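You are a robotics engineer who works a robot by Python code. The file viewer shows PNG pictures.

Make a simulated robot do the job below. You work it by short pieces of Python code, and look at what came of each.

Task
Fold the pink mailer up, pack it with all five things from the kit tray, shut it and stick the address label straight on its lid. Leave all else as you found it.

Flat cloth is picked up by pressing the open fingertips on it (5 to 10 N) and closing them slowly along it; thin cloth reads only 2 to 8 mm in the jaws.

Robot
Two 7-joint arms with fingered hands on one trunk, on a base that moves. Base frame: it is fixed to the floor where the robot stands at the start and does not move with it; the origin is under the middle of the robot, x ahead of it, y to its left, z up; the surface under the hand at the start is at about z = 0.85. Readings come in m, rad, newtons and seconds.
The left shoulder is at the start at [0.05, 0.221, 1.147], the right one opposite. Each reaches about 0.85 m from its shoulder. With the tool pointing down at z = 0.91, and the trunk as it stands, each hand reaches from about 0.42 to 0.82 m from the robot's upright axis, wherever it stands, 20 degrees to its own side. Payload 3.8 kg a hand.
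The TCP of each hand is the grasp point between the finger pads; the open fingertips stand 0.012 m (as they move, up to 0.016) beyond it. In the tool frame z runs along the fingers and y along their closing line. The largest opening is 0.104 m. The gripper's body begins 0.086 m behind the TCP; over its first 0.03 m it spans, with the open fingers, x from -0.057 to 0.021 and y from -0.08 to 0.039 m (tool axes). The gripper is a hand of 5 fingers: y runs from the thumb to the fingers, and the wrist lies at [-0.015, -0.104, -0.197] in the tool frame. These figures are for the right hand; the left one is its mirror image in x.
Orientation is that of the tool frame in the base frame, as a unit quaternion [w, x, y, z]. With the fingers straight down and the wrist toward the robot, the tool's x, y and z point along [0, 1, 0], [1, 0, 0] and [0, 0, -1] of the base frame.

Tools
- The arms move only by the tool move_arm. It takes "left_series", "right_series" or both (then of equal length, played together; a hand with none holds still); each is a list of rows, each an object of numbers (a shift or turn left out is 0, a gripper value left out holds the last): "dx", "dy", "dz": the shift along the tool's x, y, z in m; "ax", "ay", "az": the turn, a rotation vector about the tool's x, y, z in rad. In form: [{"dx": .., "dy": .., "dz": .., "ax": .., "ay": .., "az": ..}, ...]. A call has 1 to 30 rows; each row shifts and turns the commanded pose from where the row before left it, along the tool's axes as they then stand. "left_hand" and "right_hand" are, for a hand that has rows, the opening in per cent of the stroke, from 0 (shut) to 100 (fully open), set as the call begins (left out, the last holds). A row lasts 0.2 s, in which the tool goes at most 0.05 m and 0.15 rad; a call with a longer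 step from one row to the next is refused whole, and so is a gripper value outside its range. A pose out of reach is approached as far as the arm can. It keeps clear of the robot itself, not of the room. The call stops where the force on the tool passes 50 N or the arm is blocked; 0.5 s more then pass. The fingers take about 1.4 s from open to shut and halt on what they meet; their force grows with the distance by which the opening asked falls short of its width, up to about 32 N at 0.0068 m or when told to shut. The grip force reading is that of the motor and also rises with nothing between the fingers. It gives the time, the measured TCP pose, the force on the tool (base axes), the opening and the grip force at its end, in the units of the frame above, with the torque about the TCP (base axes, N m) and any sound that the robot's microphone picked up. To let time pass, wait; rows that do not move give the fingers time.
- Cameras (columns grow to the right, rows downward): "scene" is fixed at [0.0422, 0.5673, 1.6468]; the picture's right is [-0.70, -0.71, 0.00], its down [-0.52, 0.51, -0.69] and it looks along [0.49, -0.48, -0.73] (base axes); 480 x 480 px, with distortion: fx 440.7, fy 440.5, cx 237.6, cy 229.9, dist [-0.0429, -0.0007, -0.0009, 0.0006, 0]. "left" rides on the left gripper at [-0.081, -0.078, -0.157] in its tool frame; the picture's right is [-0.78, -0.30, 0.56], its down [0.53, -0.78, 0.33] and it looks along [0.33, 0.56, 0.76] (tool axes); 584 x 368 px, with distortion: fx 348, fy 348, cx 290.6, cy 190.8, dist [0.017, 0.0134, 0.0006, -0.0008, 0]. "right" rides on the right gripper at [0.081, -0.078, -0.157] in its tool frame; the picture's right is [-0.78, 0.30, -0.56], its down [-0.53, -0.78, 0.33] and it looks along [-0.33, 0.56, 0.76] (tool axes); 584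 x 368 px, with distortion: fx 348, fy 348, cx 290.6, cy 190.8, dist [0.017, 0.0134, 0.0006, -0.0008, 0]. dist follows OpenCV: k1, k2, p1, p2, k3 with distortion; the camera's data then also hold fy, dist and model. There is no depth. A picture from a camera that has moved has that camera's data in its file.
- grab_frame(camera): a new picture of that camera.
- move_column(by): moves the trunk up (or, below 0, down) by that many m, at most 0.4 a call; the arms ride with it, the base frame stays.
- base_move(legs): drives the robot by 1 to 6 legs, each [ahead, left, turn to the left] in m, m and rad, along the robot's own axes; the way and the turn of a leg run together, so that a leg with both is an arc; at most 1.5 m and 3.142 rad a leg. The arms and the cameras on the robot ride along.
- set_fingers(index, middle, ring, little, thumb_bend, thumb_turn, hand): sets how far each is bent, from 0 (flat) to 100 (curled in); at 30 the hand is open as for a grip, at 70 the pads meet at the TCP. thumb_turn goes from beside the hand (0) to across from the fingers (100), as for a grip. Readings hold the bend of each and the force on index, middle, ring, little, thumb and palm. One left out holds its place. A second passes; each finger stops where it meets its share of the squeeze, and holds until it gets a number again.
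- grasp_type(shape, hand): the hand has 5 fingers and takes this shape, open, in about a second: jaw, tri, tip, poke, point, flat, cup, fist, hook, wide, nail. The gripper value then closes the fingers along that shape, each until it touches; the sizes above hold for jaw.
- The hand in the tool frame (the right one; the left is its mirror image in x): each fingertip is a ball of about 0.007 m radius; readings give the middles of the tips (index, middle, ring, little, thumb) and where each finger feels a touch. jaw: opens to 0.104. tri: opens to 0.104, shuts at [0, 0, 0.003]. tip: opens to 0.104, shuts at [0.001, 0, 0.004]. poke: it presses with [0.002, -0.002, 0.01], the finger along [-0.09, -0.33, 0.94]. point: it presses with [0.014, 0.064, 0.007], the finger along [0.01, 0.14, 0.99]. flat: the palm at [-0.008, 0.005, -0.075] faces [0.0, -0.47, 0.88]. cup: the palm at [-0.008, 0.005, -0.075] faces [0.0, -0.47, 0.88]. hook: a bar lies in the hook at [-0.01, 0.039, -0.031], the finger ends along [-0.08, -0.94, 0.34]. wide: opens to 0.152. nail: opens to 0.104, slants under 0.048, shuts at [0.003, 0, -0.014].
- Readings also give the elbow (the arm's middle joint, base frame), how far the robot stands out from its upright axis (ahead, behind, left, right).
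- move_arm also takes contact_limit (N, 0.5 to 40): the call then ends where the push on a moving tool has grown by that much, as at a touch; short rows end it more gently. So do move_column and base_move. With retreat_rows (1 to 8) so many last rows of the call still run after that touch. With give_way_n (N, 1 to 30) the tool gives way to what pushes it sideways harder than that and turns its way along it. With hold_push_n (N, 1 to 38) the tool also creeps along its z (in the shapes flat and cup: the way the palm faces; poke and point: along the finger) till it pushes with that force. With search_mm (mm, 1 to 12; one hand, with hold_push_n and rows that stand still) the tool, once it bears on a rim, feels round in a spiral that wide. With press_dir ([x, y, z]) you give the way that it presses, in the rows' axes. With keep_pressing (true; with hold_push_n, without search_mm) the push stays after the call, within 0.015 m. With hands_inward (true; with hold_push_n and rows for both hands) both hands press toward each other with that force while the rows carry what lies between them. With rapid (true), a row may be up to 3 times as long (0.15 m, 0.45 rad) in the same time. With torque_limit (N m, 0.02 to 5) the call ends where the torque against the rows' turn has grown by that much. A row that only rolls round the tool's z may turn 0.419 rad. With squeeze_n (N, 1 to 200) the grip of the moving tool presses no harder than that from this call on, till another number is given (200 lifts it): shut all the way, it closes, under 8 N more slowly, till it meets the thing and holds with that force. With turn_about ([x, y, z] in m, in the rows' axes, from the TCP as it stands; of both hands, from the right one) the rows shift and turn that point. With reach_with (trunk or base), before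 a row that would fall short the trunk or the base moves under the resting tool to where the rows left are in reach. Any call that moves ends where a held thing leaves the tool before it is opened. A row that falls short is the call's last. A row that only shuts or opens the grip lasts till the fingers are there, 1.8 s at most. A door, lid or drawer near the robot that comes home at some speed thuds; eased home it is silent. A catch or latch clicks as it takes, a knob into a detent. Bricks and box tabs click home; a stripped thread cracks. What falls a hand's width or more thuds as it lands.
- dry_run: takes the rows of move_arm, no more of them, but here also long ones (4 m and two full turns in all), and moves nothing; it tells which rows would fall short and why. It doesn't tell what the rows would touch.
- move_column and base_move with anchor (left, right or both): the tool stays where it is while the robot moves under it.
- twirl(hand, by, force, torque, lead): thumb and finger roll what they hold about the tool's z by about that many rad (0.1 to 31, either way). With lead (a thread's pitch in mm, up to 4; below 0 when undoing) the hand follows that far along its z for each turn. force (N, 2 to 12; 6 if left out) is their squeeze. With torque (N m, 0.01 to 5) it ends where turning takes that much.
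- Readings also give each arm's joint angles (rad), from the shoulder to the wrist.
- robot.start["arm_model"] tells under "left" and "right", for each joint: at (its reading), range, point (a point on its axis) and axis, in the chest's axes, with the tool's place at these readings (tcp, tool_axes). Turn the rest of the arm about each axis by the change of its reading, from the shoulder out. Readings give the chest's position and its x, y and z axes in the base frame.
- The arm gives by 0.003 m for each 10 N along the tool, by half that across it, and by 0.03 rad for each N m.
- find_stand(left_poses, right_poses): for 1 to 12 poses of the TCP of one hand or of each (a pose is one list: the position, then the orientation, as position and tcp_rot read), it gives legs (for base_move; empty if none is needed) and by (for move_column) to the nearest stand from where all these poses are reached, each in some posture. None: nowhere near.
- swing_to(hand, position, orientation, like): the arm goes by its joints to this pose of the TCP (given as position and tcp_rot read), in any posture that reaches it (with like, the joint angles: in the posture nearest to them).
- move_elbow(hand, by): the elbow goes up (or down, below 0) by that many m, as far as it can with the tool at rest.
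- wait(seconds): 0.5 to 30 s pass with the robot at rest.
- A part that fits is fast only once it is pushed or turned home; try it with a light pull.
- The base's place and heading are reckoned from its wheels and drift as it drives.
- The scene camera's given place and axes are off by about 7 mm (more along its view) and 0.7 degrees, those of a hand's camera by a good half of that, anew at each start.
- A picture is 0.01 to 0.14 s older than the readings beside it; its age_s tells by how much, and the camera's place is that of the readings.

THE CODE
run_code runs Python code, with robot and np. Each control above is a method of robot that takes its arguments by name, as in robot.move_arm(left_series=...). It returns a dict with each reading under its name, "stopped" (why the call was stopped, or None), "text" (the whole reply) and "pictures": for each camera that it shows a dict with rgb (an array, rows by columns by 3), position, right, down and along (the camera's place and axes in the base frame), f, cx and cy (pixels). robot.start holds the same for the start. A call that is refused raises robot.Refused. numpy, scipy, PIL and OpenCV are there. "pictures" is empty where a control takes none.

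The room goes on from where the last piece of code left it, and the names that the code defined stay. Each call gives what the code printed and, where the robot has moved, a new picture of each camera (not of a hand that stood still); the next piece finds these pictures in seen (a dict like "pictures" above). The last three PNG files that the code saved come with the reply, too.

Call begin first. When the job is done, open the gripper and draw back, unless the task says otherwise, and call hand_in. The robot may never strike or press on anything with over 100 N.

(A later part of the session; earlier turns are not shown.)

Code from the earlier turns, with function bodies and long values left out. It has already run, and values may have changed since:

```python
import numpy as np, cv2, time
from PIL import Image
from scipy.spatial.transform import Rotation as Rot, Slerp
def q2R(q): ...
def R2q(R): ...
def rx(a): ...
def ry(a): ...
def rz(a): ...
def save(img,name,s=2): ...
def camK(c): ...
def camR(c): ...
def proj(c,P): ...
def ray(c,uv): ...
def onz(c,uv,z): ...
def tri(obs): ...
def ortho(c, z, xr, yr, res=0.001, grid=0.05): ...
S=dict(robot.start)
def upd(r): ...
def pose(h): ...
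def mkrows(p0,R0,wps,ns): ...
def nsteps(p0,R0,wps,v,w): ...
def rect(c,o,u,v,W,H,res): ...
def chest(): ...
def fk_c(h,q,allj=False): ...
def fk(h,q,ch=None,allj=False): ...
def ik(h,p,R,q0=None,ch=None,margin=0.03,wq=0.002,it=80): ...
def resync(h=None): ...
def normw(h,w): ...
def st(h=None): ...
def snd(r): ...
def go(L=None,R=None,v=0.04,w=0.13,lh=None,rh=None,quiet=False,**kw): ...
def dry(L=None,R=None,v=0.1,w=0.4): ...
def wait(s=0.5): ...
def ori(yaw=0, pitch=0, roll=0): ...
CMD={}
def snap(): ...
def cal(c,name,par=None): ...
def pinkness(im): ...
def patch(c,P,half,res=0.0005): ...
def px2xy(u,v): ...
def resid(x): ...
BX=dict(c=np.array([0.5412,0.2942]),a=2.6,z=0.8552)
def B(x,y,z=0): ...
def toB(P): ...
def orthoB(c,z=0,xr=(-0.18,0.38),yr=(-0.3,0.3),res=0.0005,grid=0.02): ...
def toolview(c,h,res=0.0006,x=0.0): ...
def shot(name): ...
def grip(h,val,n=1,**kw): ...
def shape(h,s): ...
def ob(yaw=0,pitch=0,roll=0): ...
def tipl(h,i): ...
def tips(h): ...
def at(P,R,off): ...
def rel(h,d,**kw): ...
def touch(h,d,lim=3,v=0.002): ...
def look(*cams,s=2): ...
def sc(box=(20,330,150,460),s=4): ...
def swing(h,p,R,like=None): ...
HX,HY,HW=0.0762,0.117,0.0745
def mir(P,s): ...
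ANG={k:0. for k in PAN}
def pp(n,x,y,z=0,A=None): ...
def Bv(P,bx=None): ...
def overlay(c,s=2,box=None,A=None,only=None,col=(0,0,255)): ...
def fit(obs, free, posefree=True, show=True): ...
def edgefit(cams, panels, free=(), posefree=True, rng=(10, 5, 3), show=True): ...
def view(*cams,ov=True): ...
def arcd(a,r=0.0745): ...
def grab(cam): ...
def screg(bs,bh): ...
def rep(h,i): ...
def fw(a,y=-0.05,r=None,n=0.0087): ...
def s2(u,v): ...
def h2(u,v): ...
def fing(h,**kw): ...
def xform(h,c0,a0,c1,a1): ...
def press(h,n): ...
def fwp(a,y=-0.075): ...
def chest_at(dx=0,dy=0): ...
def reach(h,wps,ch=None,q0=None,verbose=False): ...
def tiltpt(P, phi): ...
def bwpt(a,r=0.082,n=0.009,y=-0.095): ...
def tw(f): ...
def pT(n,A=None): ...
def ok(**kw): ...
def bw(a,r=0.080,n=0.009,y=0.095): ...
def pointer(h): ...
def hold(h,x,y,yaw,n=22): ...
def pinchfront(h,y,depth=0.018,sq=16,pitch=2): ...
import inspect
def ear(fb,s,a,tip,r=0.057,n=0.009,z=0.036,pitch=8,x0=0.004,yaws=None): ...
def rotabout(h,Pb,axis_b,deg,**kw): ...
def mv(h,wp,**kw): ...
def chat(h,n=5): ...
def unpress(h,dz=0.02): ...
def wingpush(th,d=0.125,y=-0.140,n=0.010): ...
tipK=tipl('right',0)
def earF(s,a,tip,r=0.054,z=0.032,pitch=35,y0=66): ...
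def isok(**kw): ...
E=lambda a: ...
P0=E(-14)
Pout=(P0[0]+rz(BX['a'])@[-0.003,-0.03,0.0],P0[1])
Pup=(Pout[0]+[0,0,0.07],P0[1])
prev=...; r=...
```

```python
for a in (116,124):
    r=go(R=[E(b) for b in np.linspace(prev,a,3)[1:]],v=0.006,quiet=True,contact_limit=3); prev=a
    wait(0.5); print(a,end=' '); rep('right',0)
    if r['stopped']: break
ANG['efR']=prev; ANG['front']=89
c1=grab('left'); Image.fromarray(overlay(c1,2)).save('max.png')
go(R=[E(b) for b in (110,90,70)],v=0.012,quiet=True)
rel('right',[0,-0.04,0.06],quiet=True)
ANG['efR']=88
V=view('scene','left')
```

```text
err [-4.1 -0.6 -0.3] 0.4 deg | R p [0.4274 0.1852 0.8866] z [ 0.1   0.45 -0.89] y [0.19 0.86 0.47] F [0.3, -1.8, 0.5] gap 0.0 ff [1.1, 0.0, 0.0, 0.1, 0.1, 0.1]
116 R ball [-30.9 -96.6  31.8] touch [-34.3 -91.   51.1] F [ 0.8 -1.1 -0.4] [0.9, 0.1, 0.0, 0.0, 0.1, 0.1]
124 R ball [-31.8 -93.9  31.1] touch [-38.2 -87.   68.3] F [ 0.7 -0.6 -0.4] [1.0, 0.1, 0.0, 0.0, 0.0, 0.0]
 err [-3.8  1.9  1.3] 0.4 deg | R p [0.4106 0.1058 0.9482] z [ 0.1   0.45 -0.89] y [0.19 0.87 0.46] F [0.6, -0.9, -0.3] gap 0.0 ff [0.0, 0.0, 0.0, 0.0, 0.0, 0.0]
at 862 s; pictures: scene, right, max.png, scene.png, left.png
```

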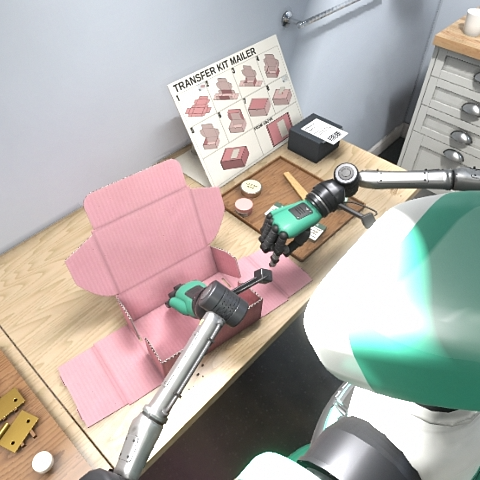

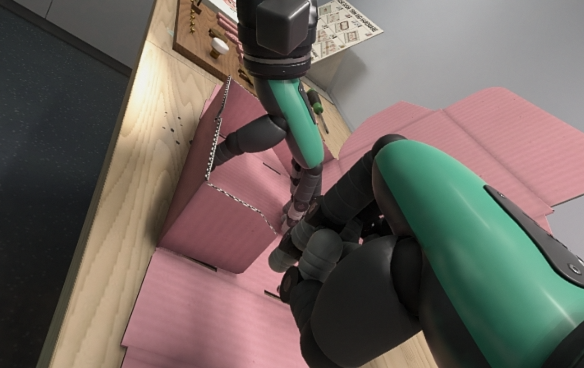

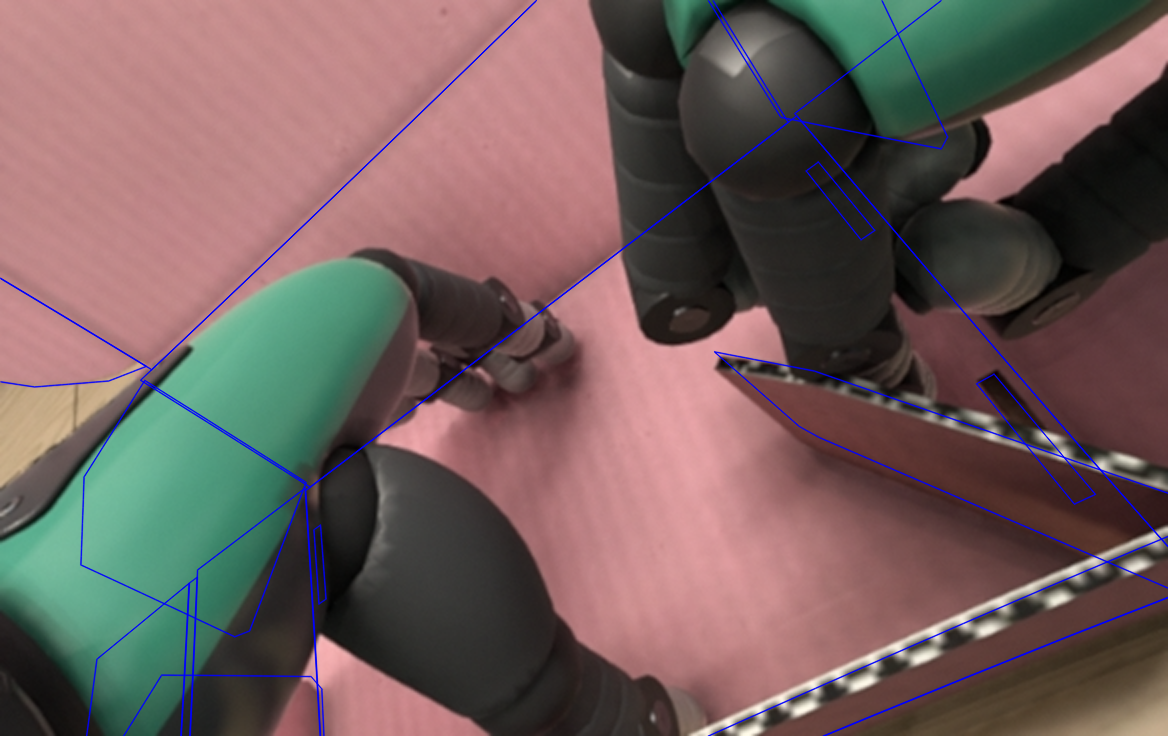

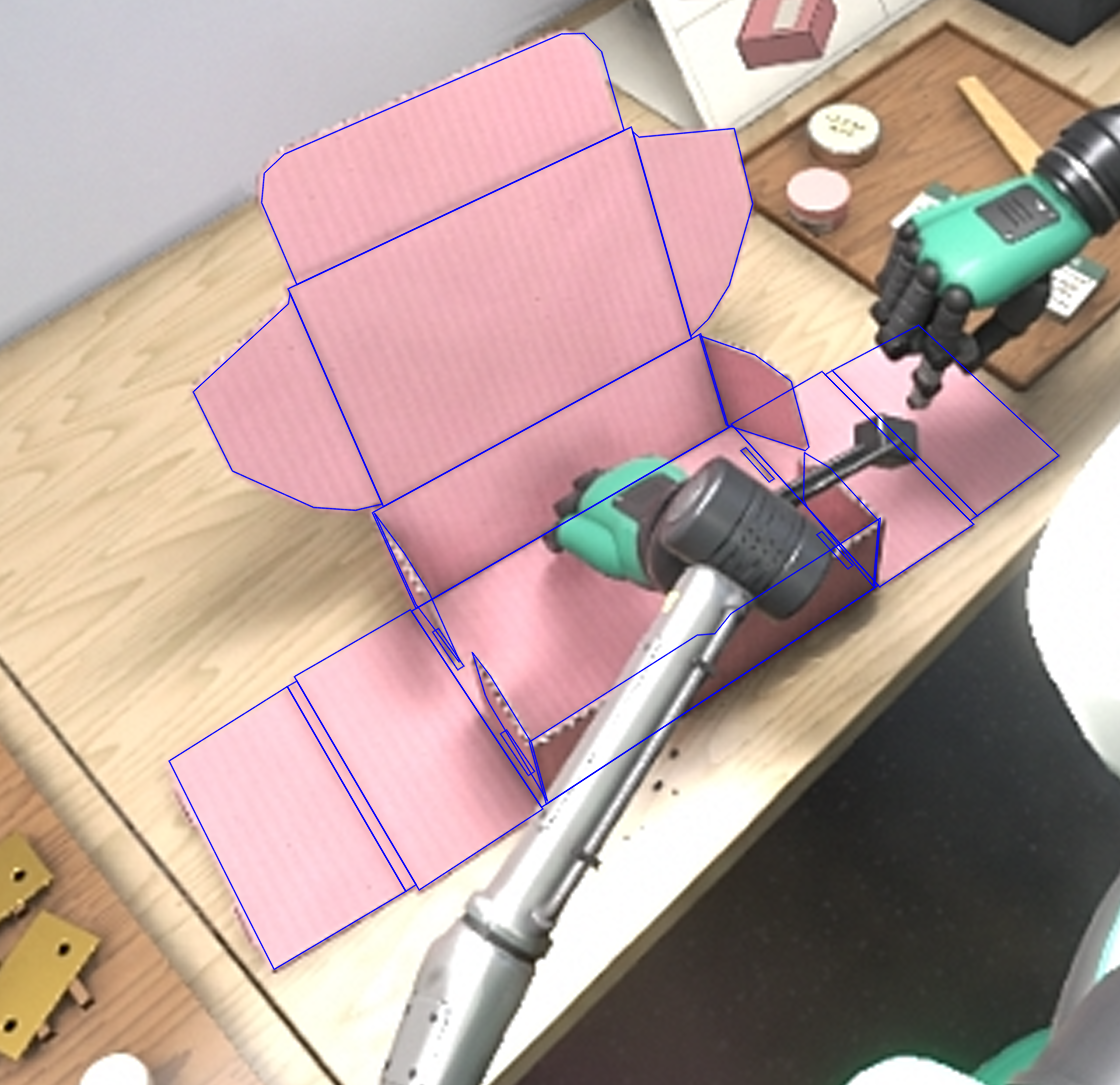

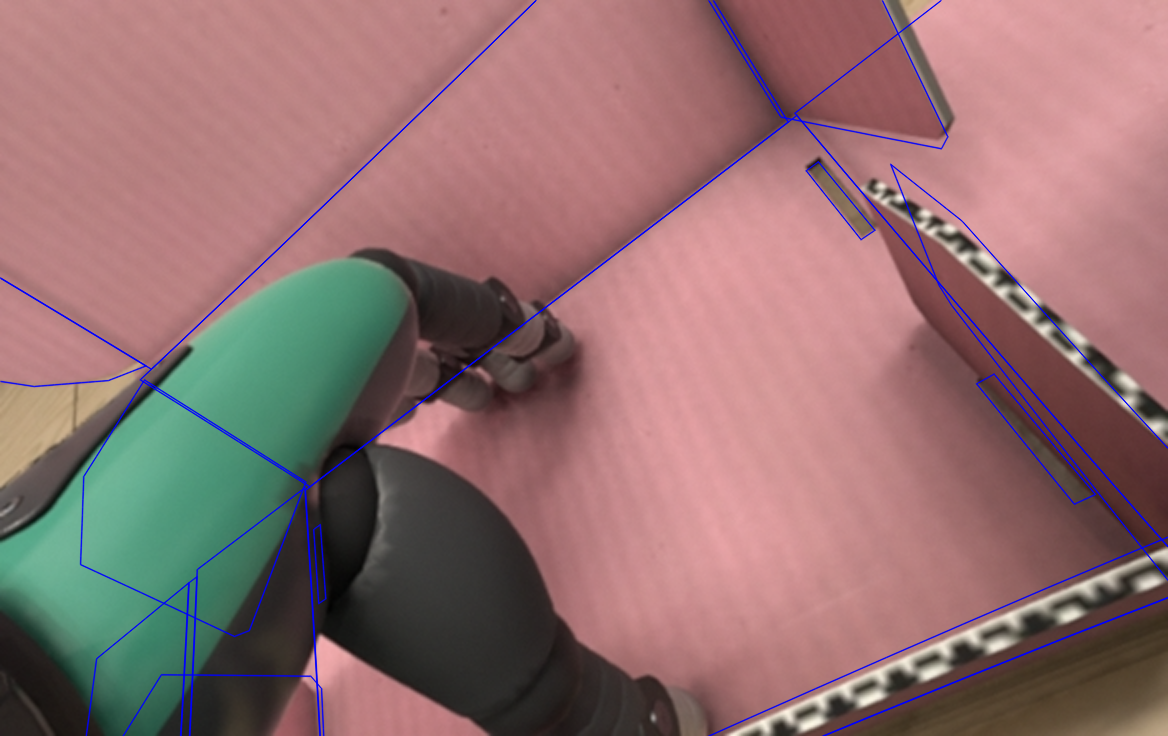

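```python
ANG.update(front=87,efR=92,ebL=91)
resync('right'); rel('right',[0,-0.06,0.04],quiet=True); shape('right','jaw'); grip('right',100,n=2)
unpress('left',0.018)
mv('left',[(B(-0.002,-0.012,0.03),ob(0,0)),(B(-0.002,-0.012,0.112),None)],v=0.02,quiet=True); resync()
grip('left',35,n=3)
G=pp('front',-HX-(0.0745-0.02),-0.058,-0.0008)
mv('left',(B(*(G+[0,0,0.05])),ob(0,2)),quiet=True)
tipT=tipl('right',4); print(tipT,S['right_fingertips'])
V=view('scene','left','right')
```

```text
err [ 0.8  0.6 -9.8] 1.8 deg | L p [0.4598 0.268  0.871 ] z [-0.  0. -1.] y [ 0.99 -0.14 -0.  ] F [0.0, 0.0, 0.2] gap 0.1016 ff [0.0, 0.1, 0.1, 0.1, 0.0, 0.0]
[ 0.0001 -0.0599  0.0024] [[0.0065, 0.057, 0.0035], [-0.0105, 0.0586, 0.0038], [-0.0264, 0.0593, 0.0015], [-0.0428, 0.0577, -0.0205], [0.0001, -0.0599, 0.0024]]
at 872 s; pictures: scene, right, left, scene.png, left.png, right.png
```

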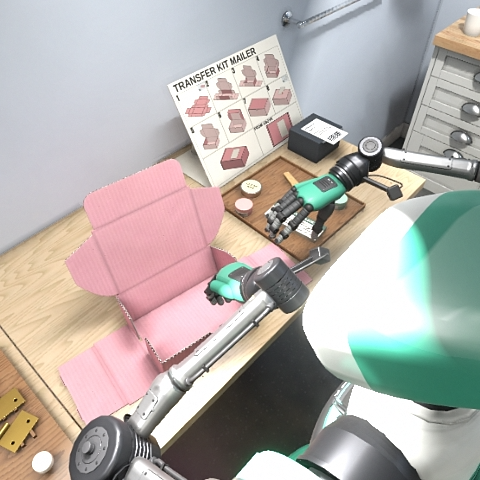

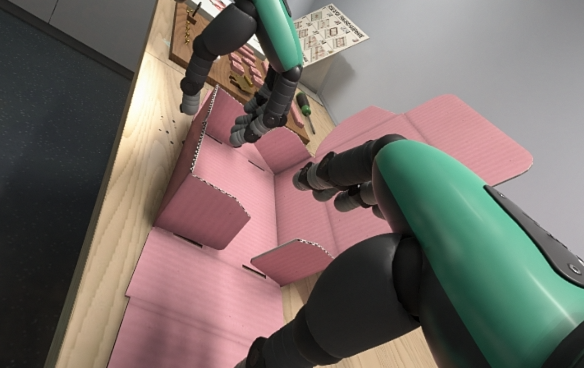

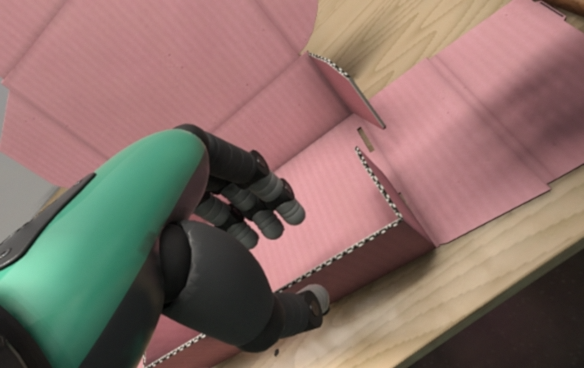

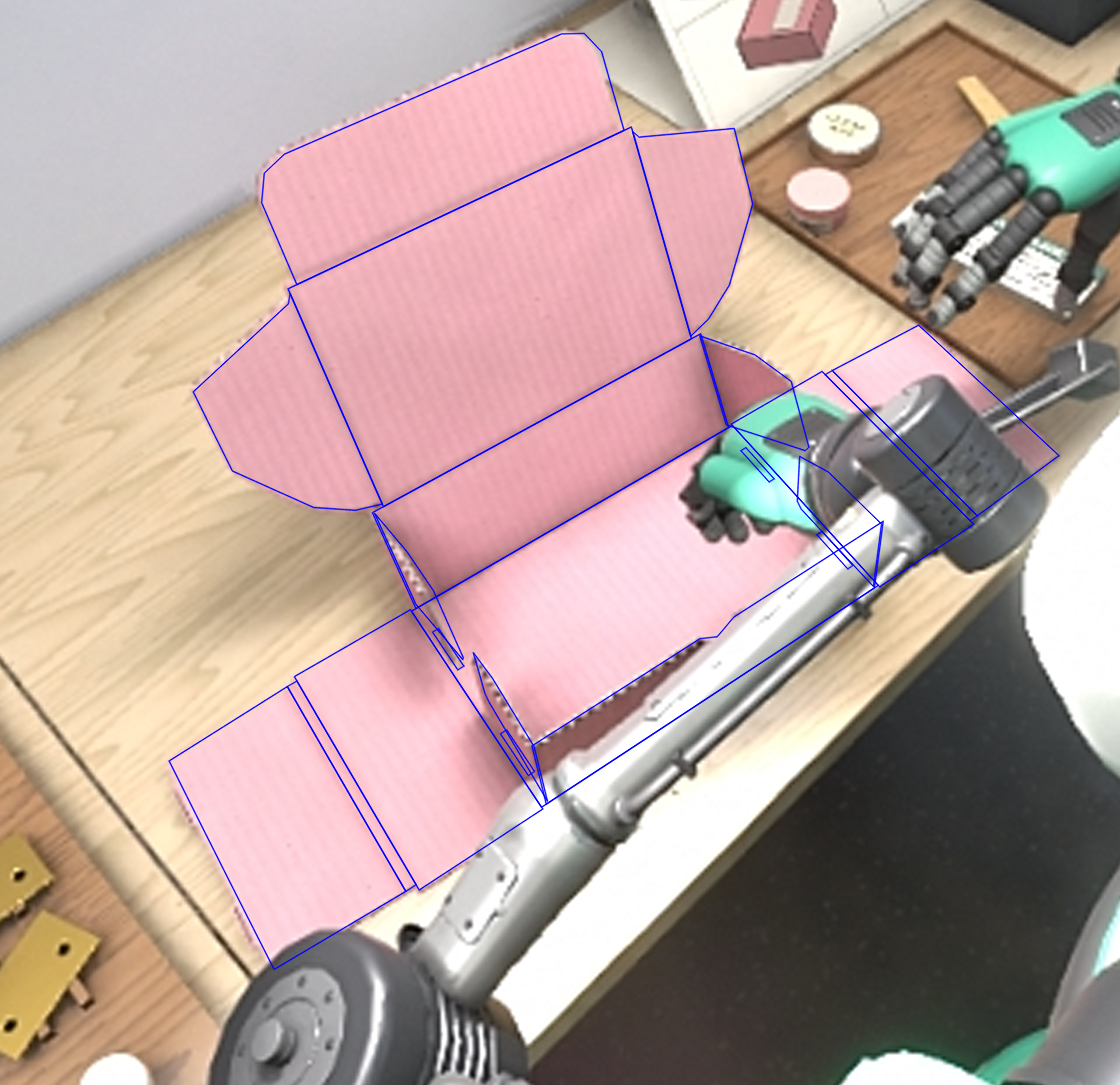

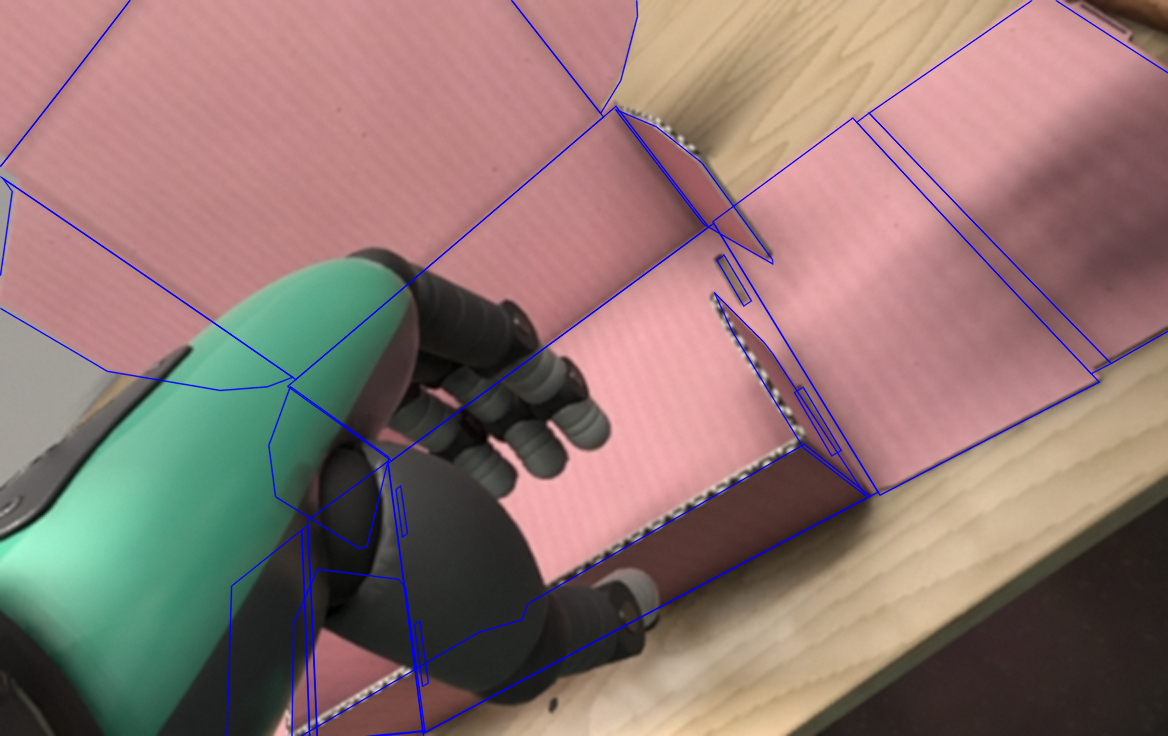

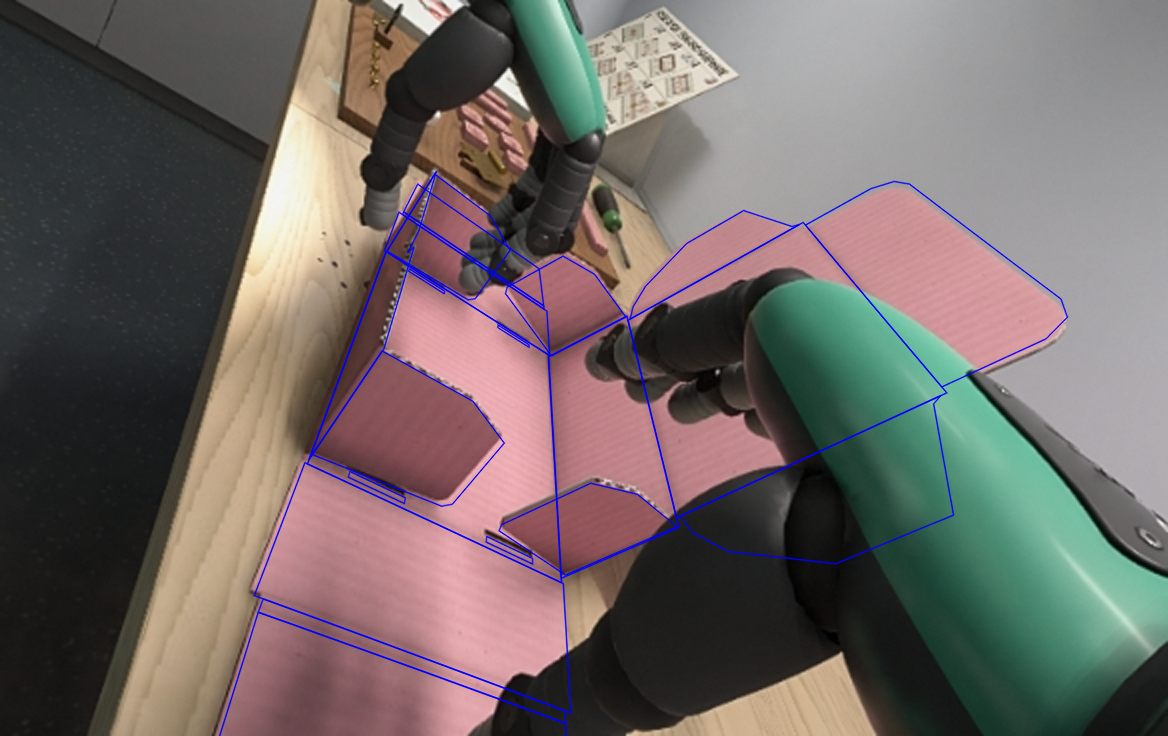

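```python
def side(s,a,tip,r=0.140,n=0.009,x=-0.045,pitch=45,yaw=85):
    aa=np.radians(a); Y=HY+r*np.cos(aa)+n*np.sin(aa); z=r*np.sin(aa)-n*np.cos(aa)
    return at(B(x,s*Y,z),ob(-s*yaw,pitch),tip)
T0=at(B(-0.052,-0.295,0.009),ob(88,44),tipT); Tup=(T0[0]+[0,0,0.06],T0[1]); T1=at(B(-0.052,-0.260,0.009),ob(88,44),tipT)
print(T0[0],isok(R=[Tup,T0,T1]+[side(-1,a,tipT,x=np.interp(a,[15,60],[-0.052,0.0]),yaw=88) for a in (20,40,60,75)]))
G=pinchfront('left',-0.046,depth=0.02,sq=22)
print(tips('left')*1000)
```

```text
[0.3856 0.0348 0.9048] fall short: row 2, 3, 4, 5, 6, 7 (row 2: joint 3, 5 at its end (1 is at the shoulder); short by 0.037 m and 0.0 r
L p [0.3836 0.2433 0.9064] z [ 0.04 -0.   -1.  ] y [ 0.99 -0.14  0.04] F [-0.8, 0.5, 0.0] gap 0.0 ff [13.5, 5.0, 2.5, 0.2, 21.0, 0.0]
[[-75.6605 -53.8441  49.9517]
 [-76.5609 -35.6431  51.1372]
 [-78.7654 -18.4421  55.1773]
 [-79.9394  -4.2507  66.6559]
 [-88.3962 -48.1161  51.107 ]]
at 877 s; pictures: scene, left
```

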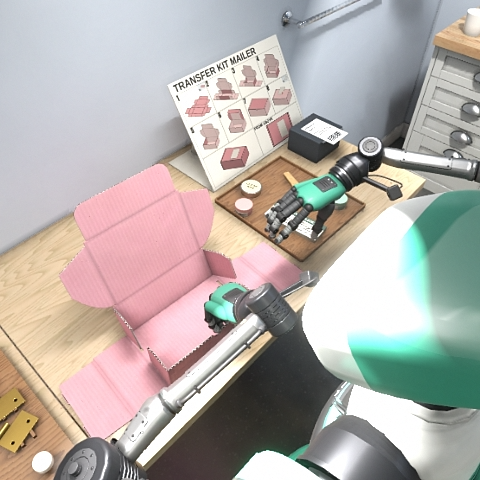

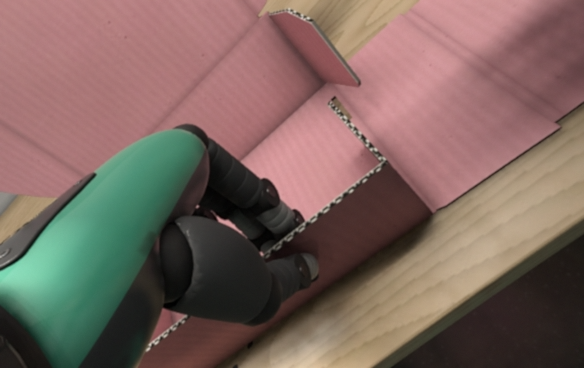

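```python
print(np.array(robot.start['arm_model']['right']['range']), S['right_joint angles'])
rng=np.random.default_rng(0)
def sols(h,p,R,n=12,ch=None):
    lo,hi=np.array(robot.start['arm_model'][h]['range']).T; out=[]
    for i in range(n):
        q,e,ea=ik(h,p,R,lo+(hi-lo)*(0.2+0.6*rng.random(7)),ch,margin=0.08)
        if e<0.002 and ea<1: out.append(q.round(2))
    return out
for yw,pt in ((88,44),(100,44),(88,32),(70,32)):
    T0=at(B(-0.052,-0.295,0.009),ob(yw,pt),tipT); print(yw,pt,sols('right',*T0,n=6))
V=view('scene','left','right')
```

```text
[[-1.1519  2.9671]
 [-0.4014  2.5656]
 [-2.5656  2.5656]
 [ 0.0349  2.5133]
 [-2.8623  2.8623]
 [-2.0071  2.0071]
 [-3.002   3.002 ]] [1.543, 1.679, -1.503, 2.044, 2.642, -0.972, -1.382]
88 44 [array([ 1.33,  1.6 , -1.7 ,  1.84, -0.05,  1.08,  1.09]), array([ 0.18,  0.24,  0.58,  1.84,  1.75, -1.93, -1.17]), array([-0.22,  0.99,  0.26,  1.84, -0.73,  1.29,  1.62])]
100 44 [array([-0.64,  2.06, -0.03,  1.72, -2.76, -1.33, -2.43]), array([-0.64,  2.04, -0.02,  1.72, -2.78, -1.33, -2.42]), array([ 0.14,  0.56,  0.34,  1.72,  2.03, -1.83, -1.3 ]), array([ 1.1 ,  1.5 , -1.41,  1.72, -0.16,  1.29,  1.15]), array([ 2.1 ,  1.45, -2.49,  1.72, -0.05,  1.28,  1.06])]
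88 32 [array([ 0.11,  0.4 ,  0.45,  1.94, -1.44,  1.79,  2.01]), array([-0.01,  0.64,  0.36,  1.94,  1.88, -1.57, -1.19]), array([ 0.18,  0.27,  0.51,  1.94,  1.6 , -1.92, -1.13]), array([ 0.01,  0.6 ,  0.38,  1.94,  1.85, -1.61, -1.17]), array([-0.29,  1.2 ,  0.25,  1.94,  2.37, -1.12, -1.47])]
70 32 [array([ 1.75,  1.77, -2.03,  2.1 , -0.37,  0.63,  1.45]), array([-1.03,  1.31,  0.8 ,  2.1 , -0.53,  0.67,  1.59]), array([-0.07,  2.02, -0.51,  2.1 , -2.53, -0.7 , -2.48]), array([ 0.2 ,  0.  ,  0.68,  2.1 ,  1.31, -1.92, -1.07]), array([ 0.18,  0.02,  0.67,  2.1 ,  1.33, -1.89, -1.06])]
at 877 s; pictures: scene.png, left.png, right.png
```

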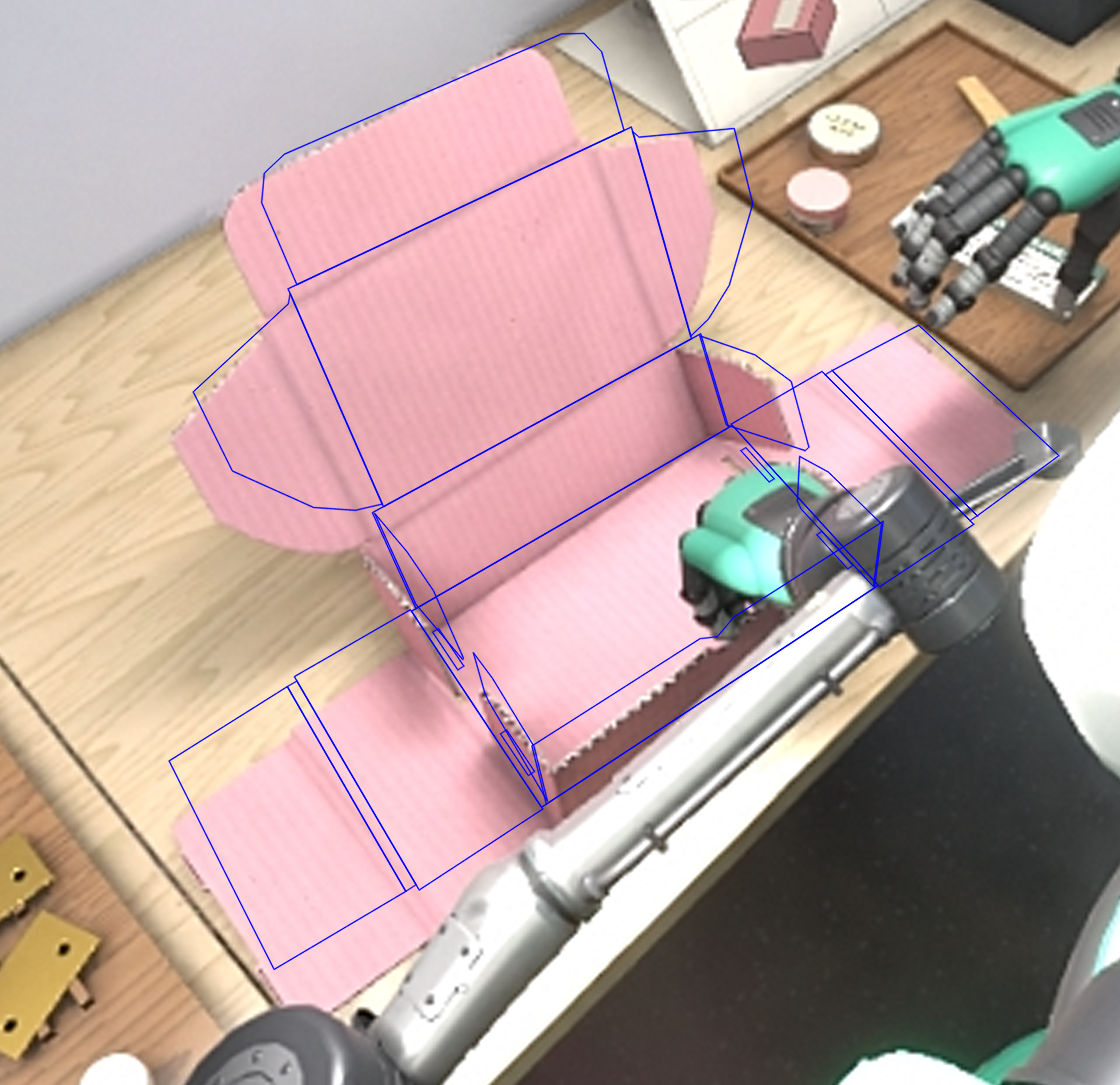

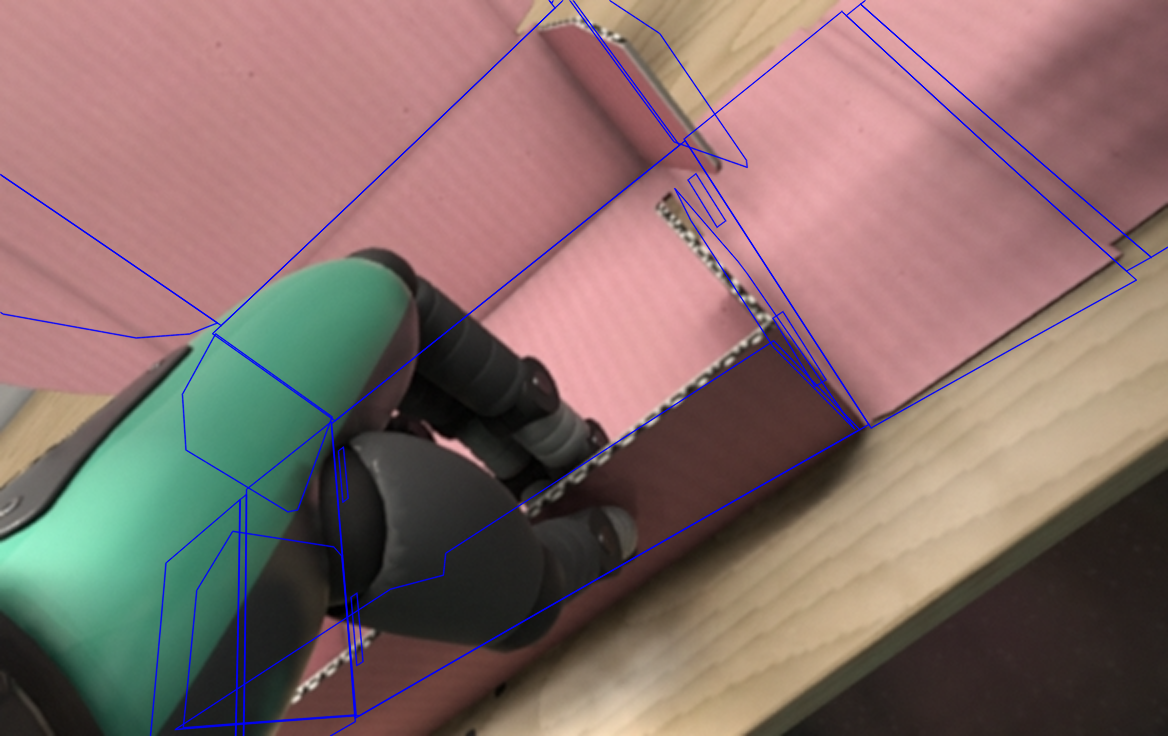

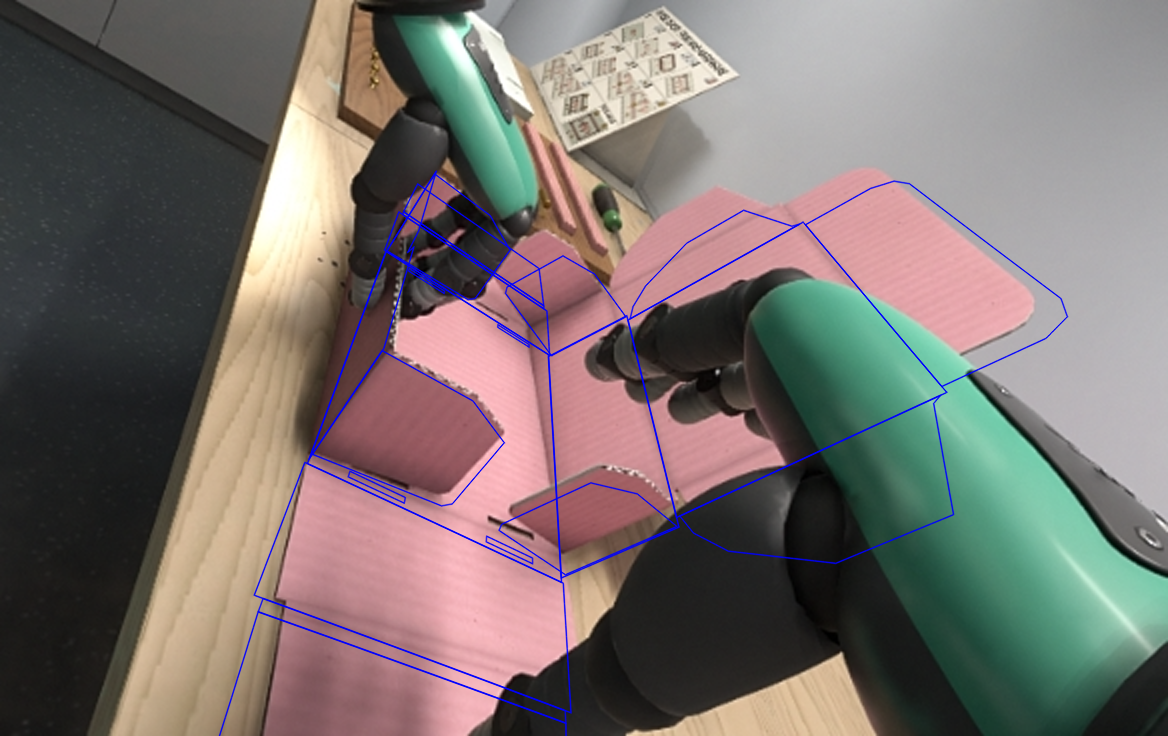

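```python
cs,cl,cr=V['scene'],V['left'],V['right']
fit([(cs,'iL',.0705,.271,*s2(170,826)),(cs,'iR',.0705,-.271,*s2(886,322)),(cl,'sR',-.0775,-.192,*h2(1122,257)),(cr,'sR',-.0775,-.192,*h2(277,598)),(cr,'base',.0405,-.1115,*h2(511,529)),(cs,'wL',.270,.172,*s2(172,440)),(cs,'front',-.151,.114,*s2(553,767)),(cl,'front',-.151,-.114,*h2(770,320))],['back','front'])
print(S['right_elbow'] if 'right_elbow' in S else [k for k in S if 'elbow' in k])
r=upd(robot.move_elbow(hand='right',by=-0.2)); print(S['right_joint angles'],S.get('right_elbow'),r['stopped']); resync('right')
T0=at(B(-0.052,-0.295,0.009),ob(88,42),tipT); Tup=(T0[0]+[0,0,0.06],T0[1]); T1=at(B(-0.052,-0.260,0.009),ob(88,42),tipT)
print(T0[0],isok(R=[Tup,T0,T1]+[side(-1,a,tipT,x=np.interp(a,[15,60],[-0.052,0.0]),yaw=88,pitch=42) for a in (20,40,60,75)]))
```

```text
BX {'c': array([0.4582, 0.2868]), 'a': np.float64(-1.8548285868684502), 'z': 0.8525} {'back': np.float64(65.9), 'front': np.float64(90.9)} res [1.8 0.8 2.  3.8 3.  0.2 0.8 1.2]
[0.0635, -0.2355, 1.1434]
[2.677, 1.77, -2.548, 2.039, 2.438, -1.061, -1.232] [0.0609, -0.233, 1.0986] None
[0.3997 0.0365 0.9034] fall short: row 1, 2, 3, 4, 5, 6, 7 (row 1: joint 3, 5 at its end (1 is at the shoulder); short by 0.004 m and 0.
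at 879 s; pictures: scene
```

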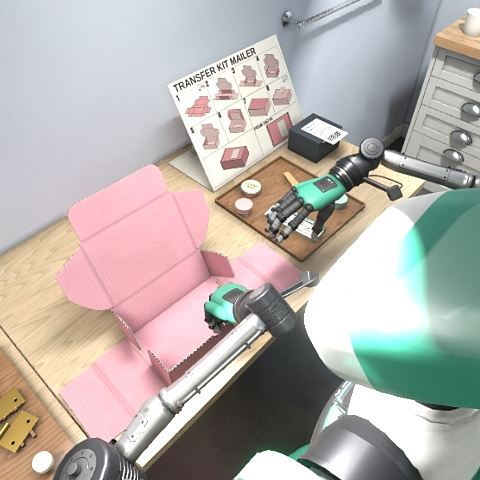

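```python
Ph=(np.array([0.36,-0.03,1.05]),ob(88,35))
print(isok(R=[Ph])); go(R=[Ph],quiet=True)
q0=np.array(S['right_joint angles']); q1,e,ea=ik('right',*Ph,np.array([0.0,0.7,0.35,1.9,1.9,-1.55,-1.2]),margin=0.08); print(q0,q1,e,ea)
def prev_swing(h,q0,q1):
    for t in np.linspace(0,1,9):
        o=fk(h,q0+(q1-q0)*t,allj=False); print(round(t,2),o[0],o[1][:,2].round(2))
prev_swing('right',q0,q1)
```

```text
ok
[ 2.496  1.861 -2.173  1.878  2.651 -1.482 -1.323] [ 0.1388  0.9023  0.577   1.8608  2.2761 -1.7722 -0.9774] 1.767386346089803e-05 0.002310125613498446
0.0 [ 0.3567 -0.0276  1.051 ] [ 0.04  0.57 -0.82]
0.12 [ 0.3587 -0.031   1.0663] [ 0.01  0.42 -0.91]
0.25 [ 0.3651 -0.0149  1.0789] [-0.02  0.29 -0.96]
0.38 [0.3716 0.0116 1.0865] [-0.03  0.23 -0.97]
0.5 [0.3755 0.0378 1.0904] [-0.04  0.24 -0.97]
0.62 [0.3772 0.0528 1.0915] [-0.04  0.3  -0.95]
0.75 [0.3777 0.0483 1.0878] [-0.03  0.4  -0.92]
0.88 [0.3747 0.0203 1.0749] [-0.01  0.5  -0.86]
1.0 [ 0.36 -0.03  1.05] [ 0.04  0.57 -0.82]
at 881 s; pictures: scene, right
```

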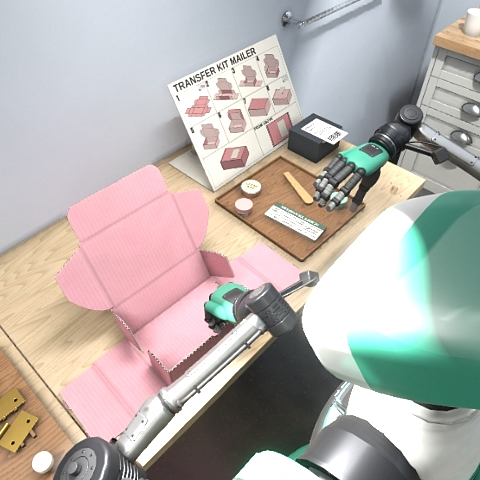

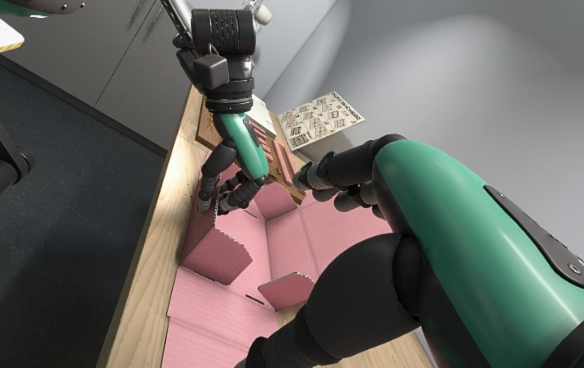

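```python
Ph=(np.array([0.36,-0.07,1.05]),ob(88,35)); go(R=[Ph],quiet=True)
q1,e,ea=ik('right',*Ph,np.array([0.1,0.8,0.45,1.8,2.1,-1.7,-1.1]),margin=0.08)
swing('right',*Ph,like=q1); print(S['right_elbow']); st('left')
print(isok(R=[Tup,T0,T1]+[side(-1,a,tipT,x=np.interp(a,[15,60],[-0.052,0.0]),yaw=88,pitch=42) for a in (20,40,60,75)]))
```

```text
swing err [-0.9 -0.5  0.3] [-0.192, 1.157, 0.695, 1.737, 2.499, -1.691, -1.225]
[0.054, -0.2155, 1.0449]
L p [0.3834 0.2434 0.9062] z [ 0.04 -0.01 -1.  ] y [ 0.99 -0.13  0.04] F [0.2, 0.2, 0.1] gap 0.0 ff [14.4, 4.0, 2.1, 0.1, 21.1, 0.0]
ok
at 887 s; pictures: scene, right
```

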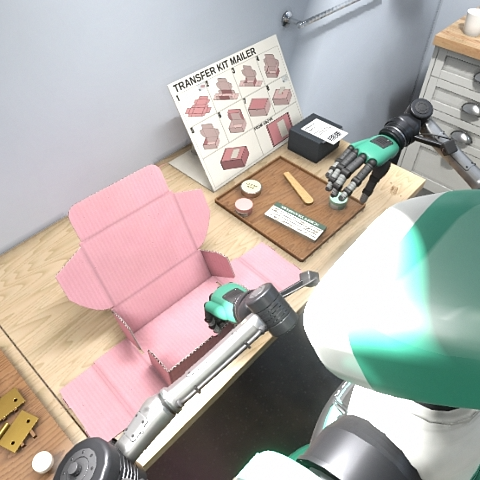

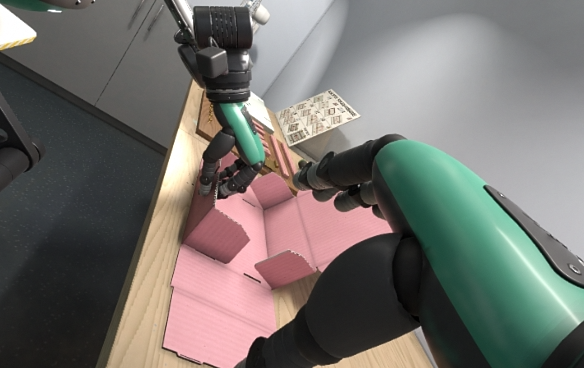

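```python
T0=at(B(-0.100,-0.262,0.0085),ob(88,42),tipT); Tup=(T0[0]+[0,0,0.06],T0[1]); T1=at(B(-0.052,-0.262,0.0085),ob(88,42),tipT)
ok(R=[Tup,T0,T1]); go(R=[Tup],quiet=True); resync('right'); go(R=[T0],v=0.012,contact_limit=3); rep('right',4)
resync('left'); L0=CMD['left']
def tiltpose(L0,deg,frac=0.5):
    P=B(HX,0,0); ax=rz(BX['a'])@np.array([0,1,0.]); Q=Rot.from_rotvec(np.radians(deg)*ax).as_matrix(); Q2=Rot.from_rotvec(np.radians(deg*frac)*ax).as_matrix()
    return (P+Q@(L0[0]-P),Q2@L0[1])
go(L=[tiltpose(L0,d) for d in (5,10,15)],v=0.008)
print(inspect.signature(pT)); ANG['base']=15
V=view('scene','left','right')
```

```text
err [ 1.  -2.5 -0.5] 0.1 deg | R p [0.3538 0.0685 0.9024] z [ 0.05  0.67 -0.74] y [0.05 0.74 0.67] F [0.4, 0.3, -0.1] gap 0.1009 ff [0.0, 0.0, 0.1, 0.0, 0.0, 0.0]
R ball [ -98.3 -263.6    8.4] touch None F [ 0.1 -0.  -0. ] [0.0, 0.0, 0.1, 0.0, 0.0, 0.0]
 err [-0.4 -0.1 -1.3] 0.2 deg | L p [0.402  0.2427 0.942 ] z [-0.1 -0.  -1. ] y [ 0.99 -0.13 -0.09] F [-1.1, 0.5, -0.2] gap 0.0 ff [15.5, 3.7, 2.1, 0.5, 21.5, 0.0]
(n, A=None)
at 893 s; pictures: scene, right, left, scene.png, left.png, right.png
```

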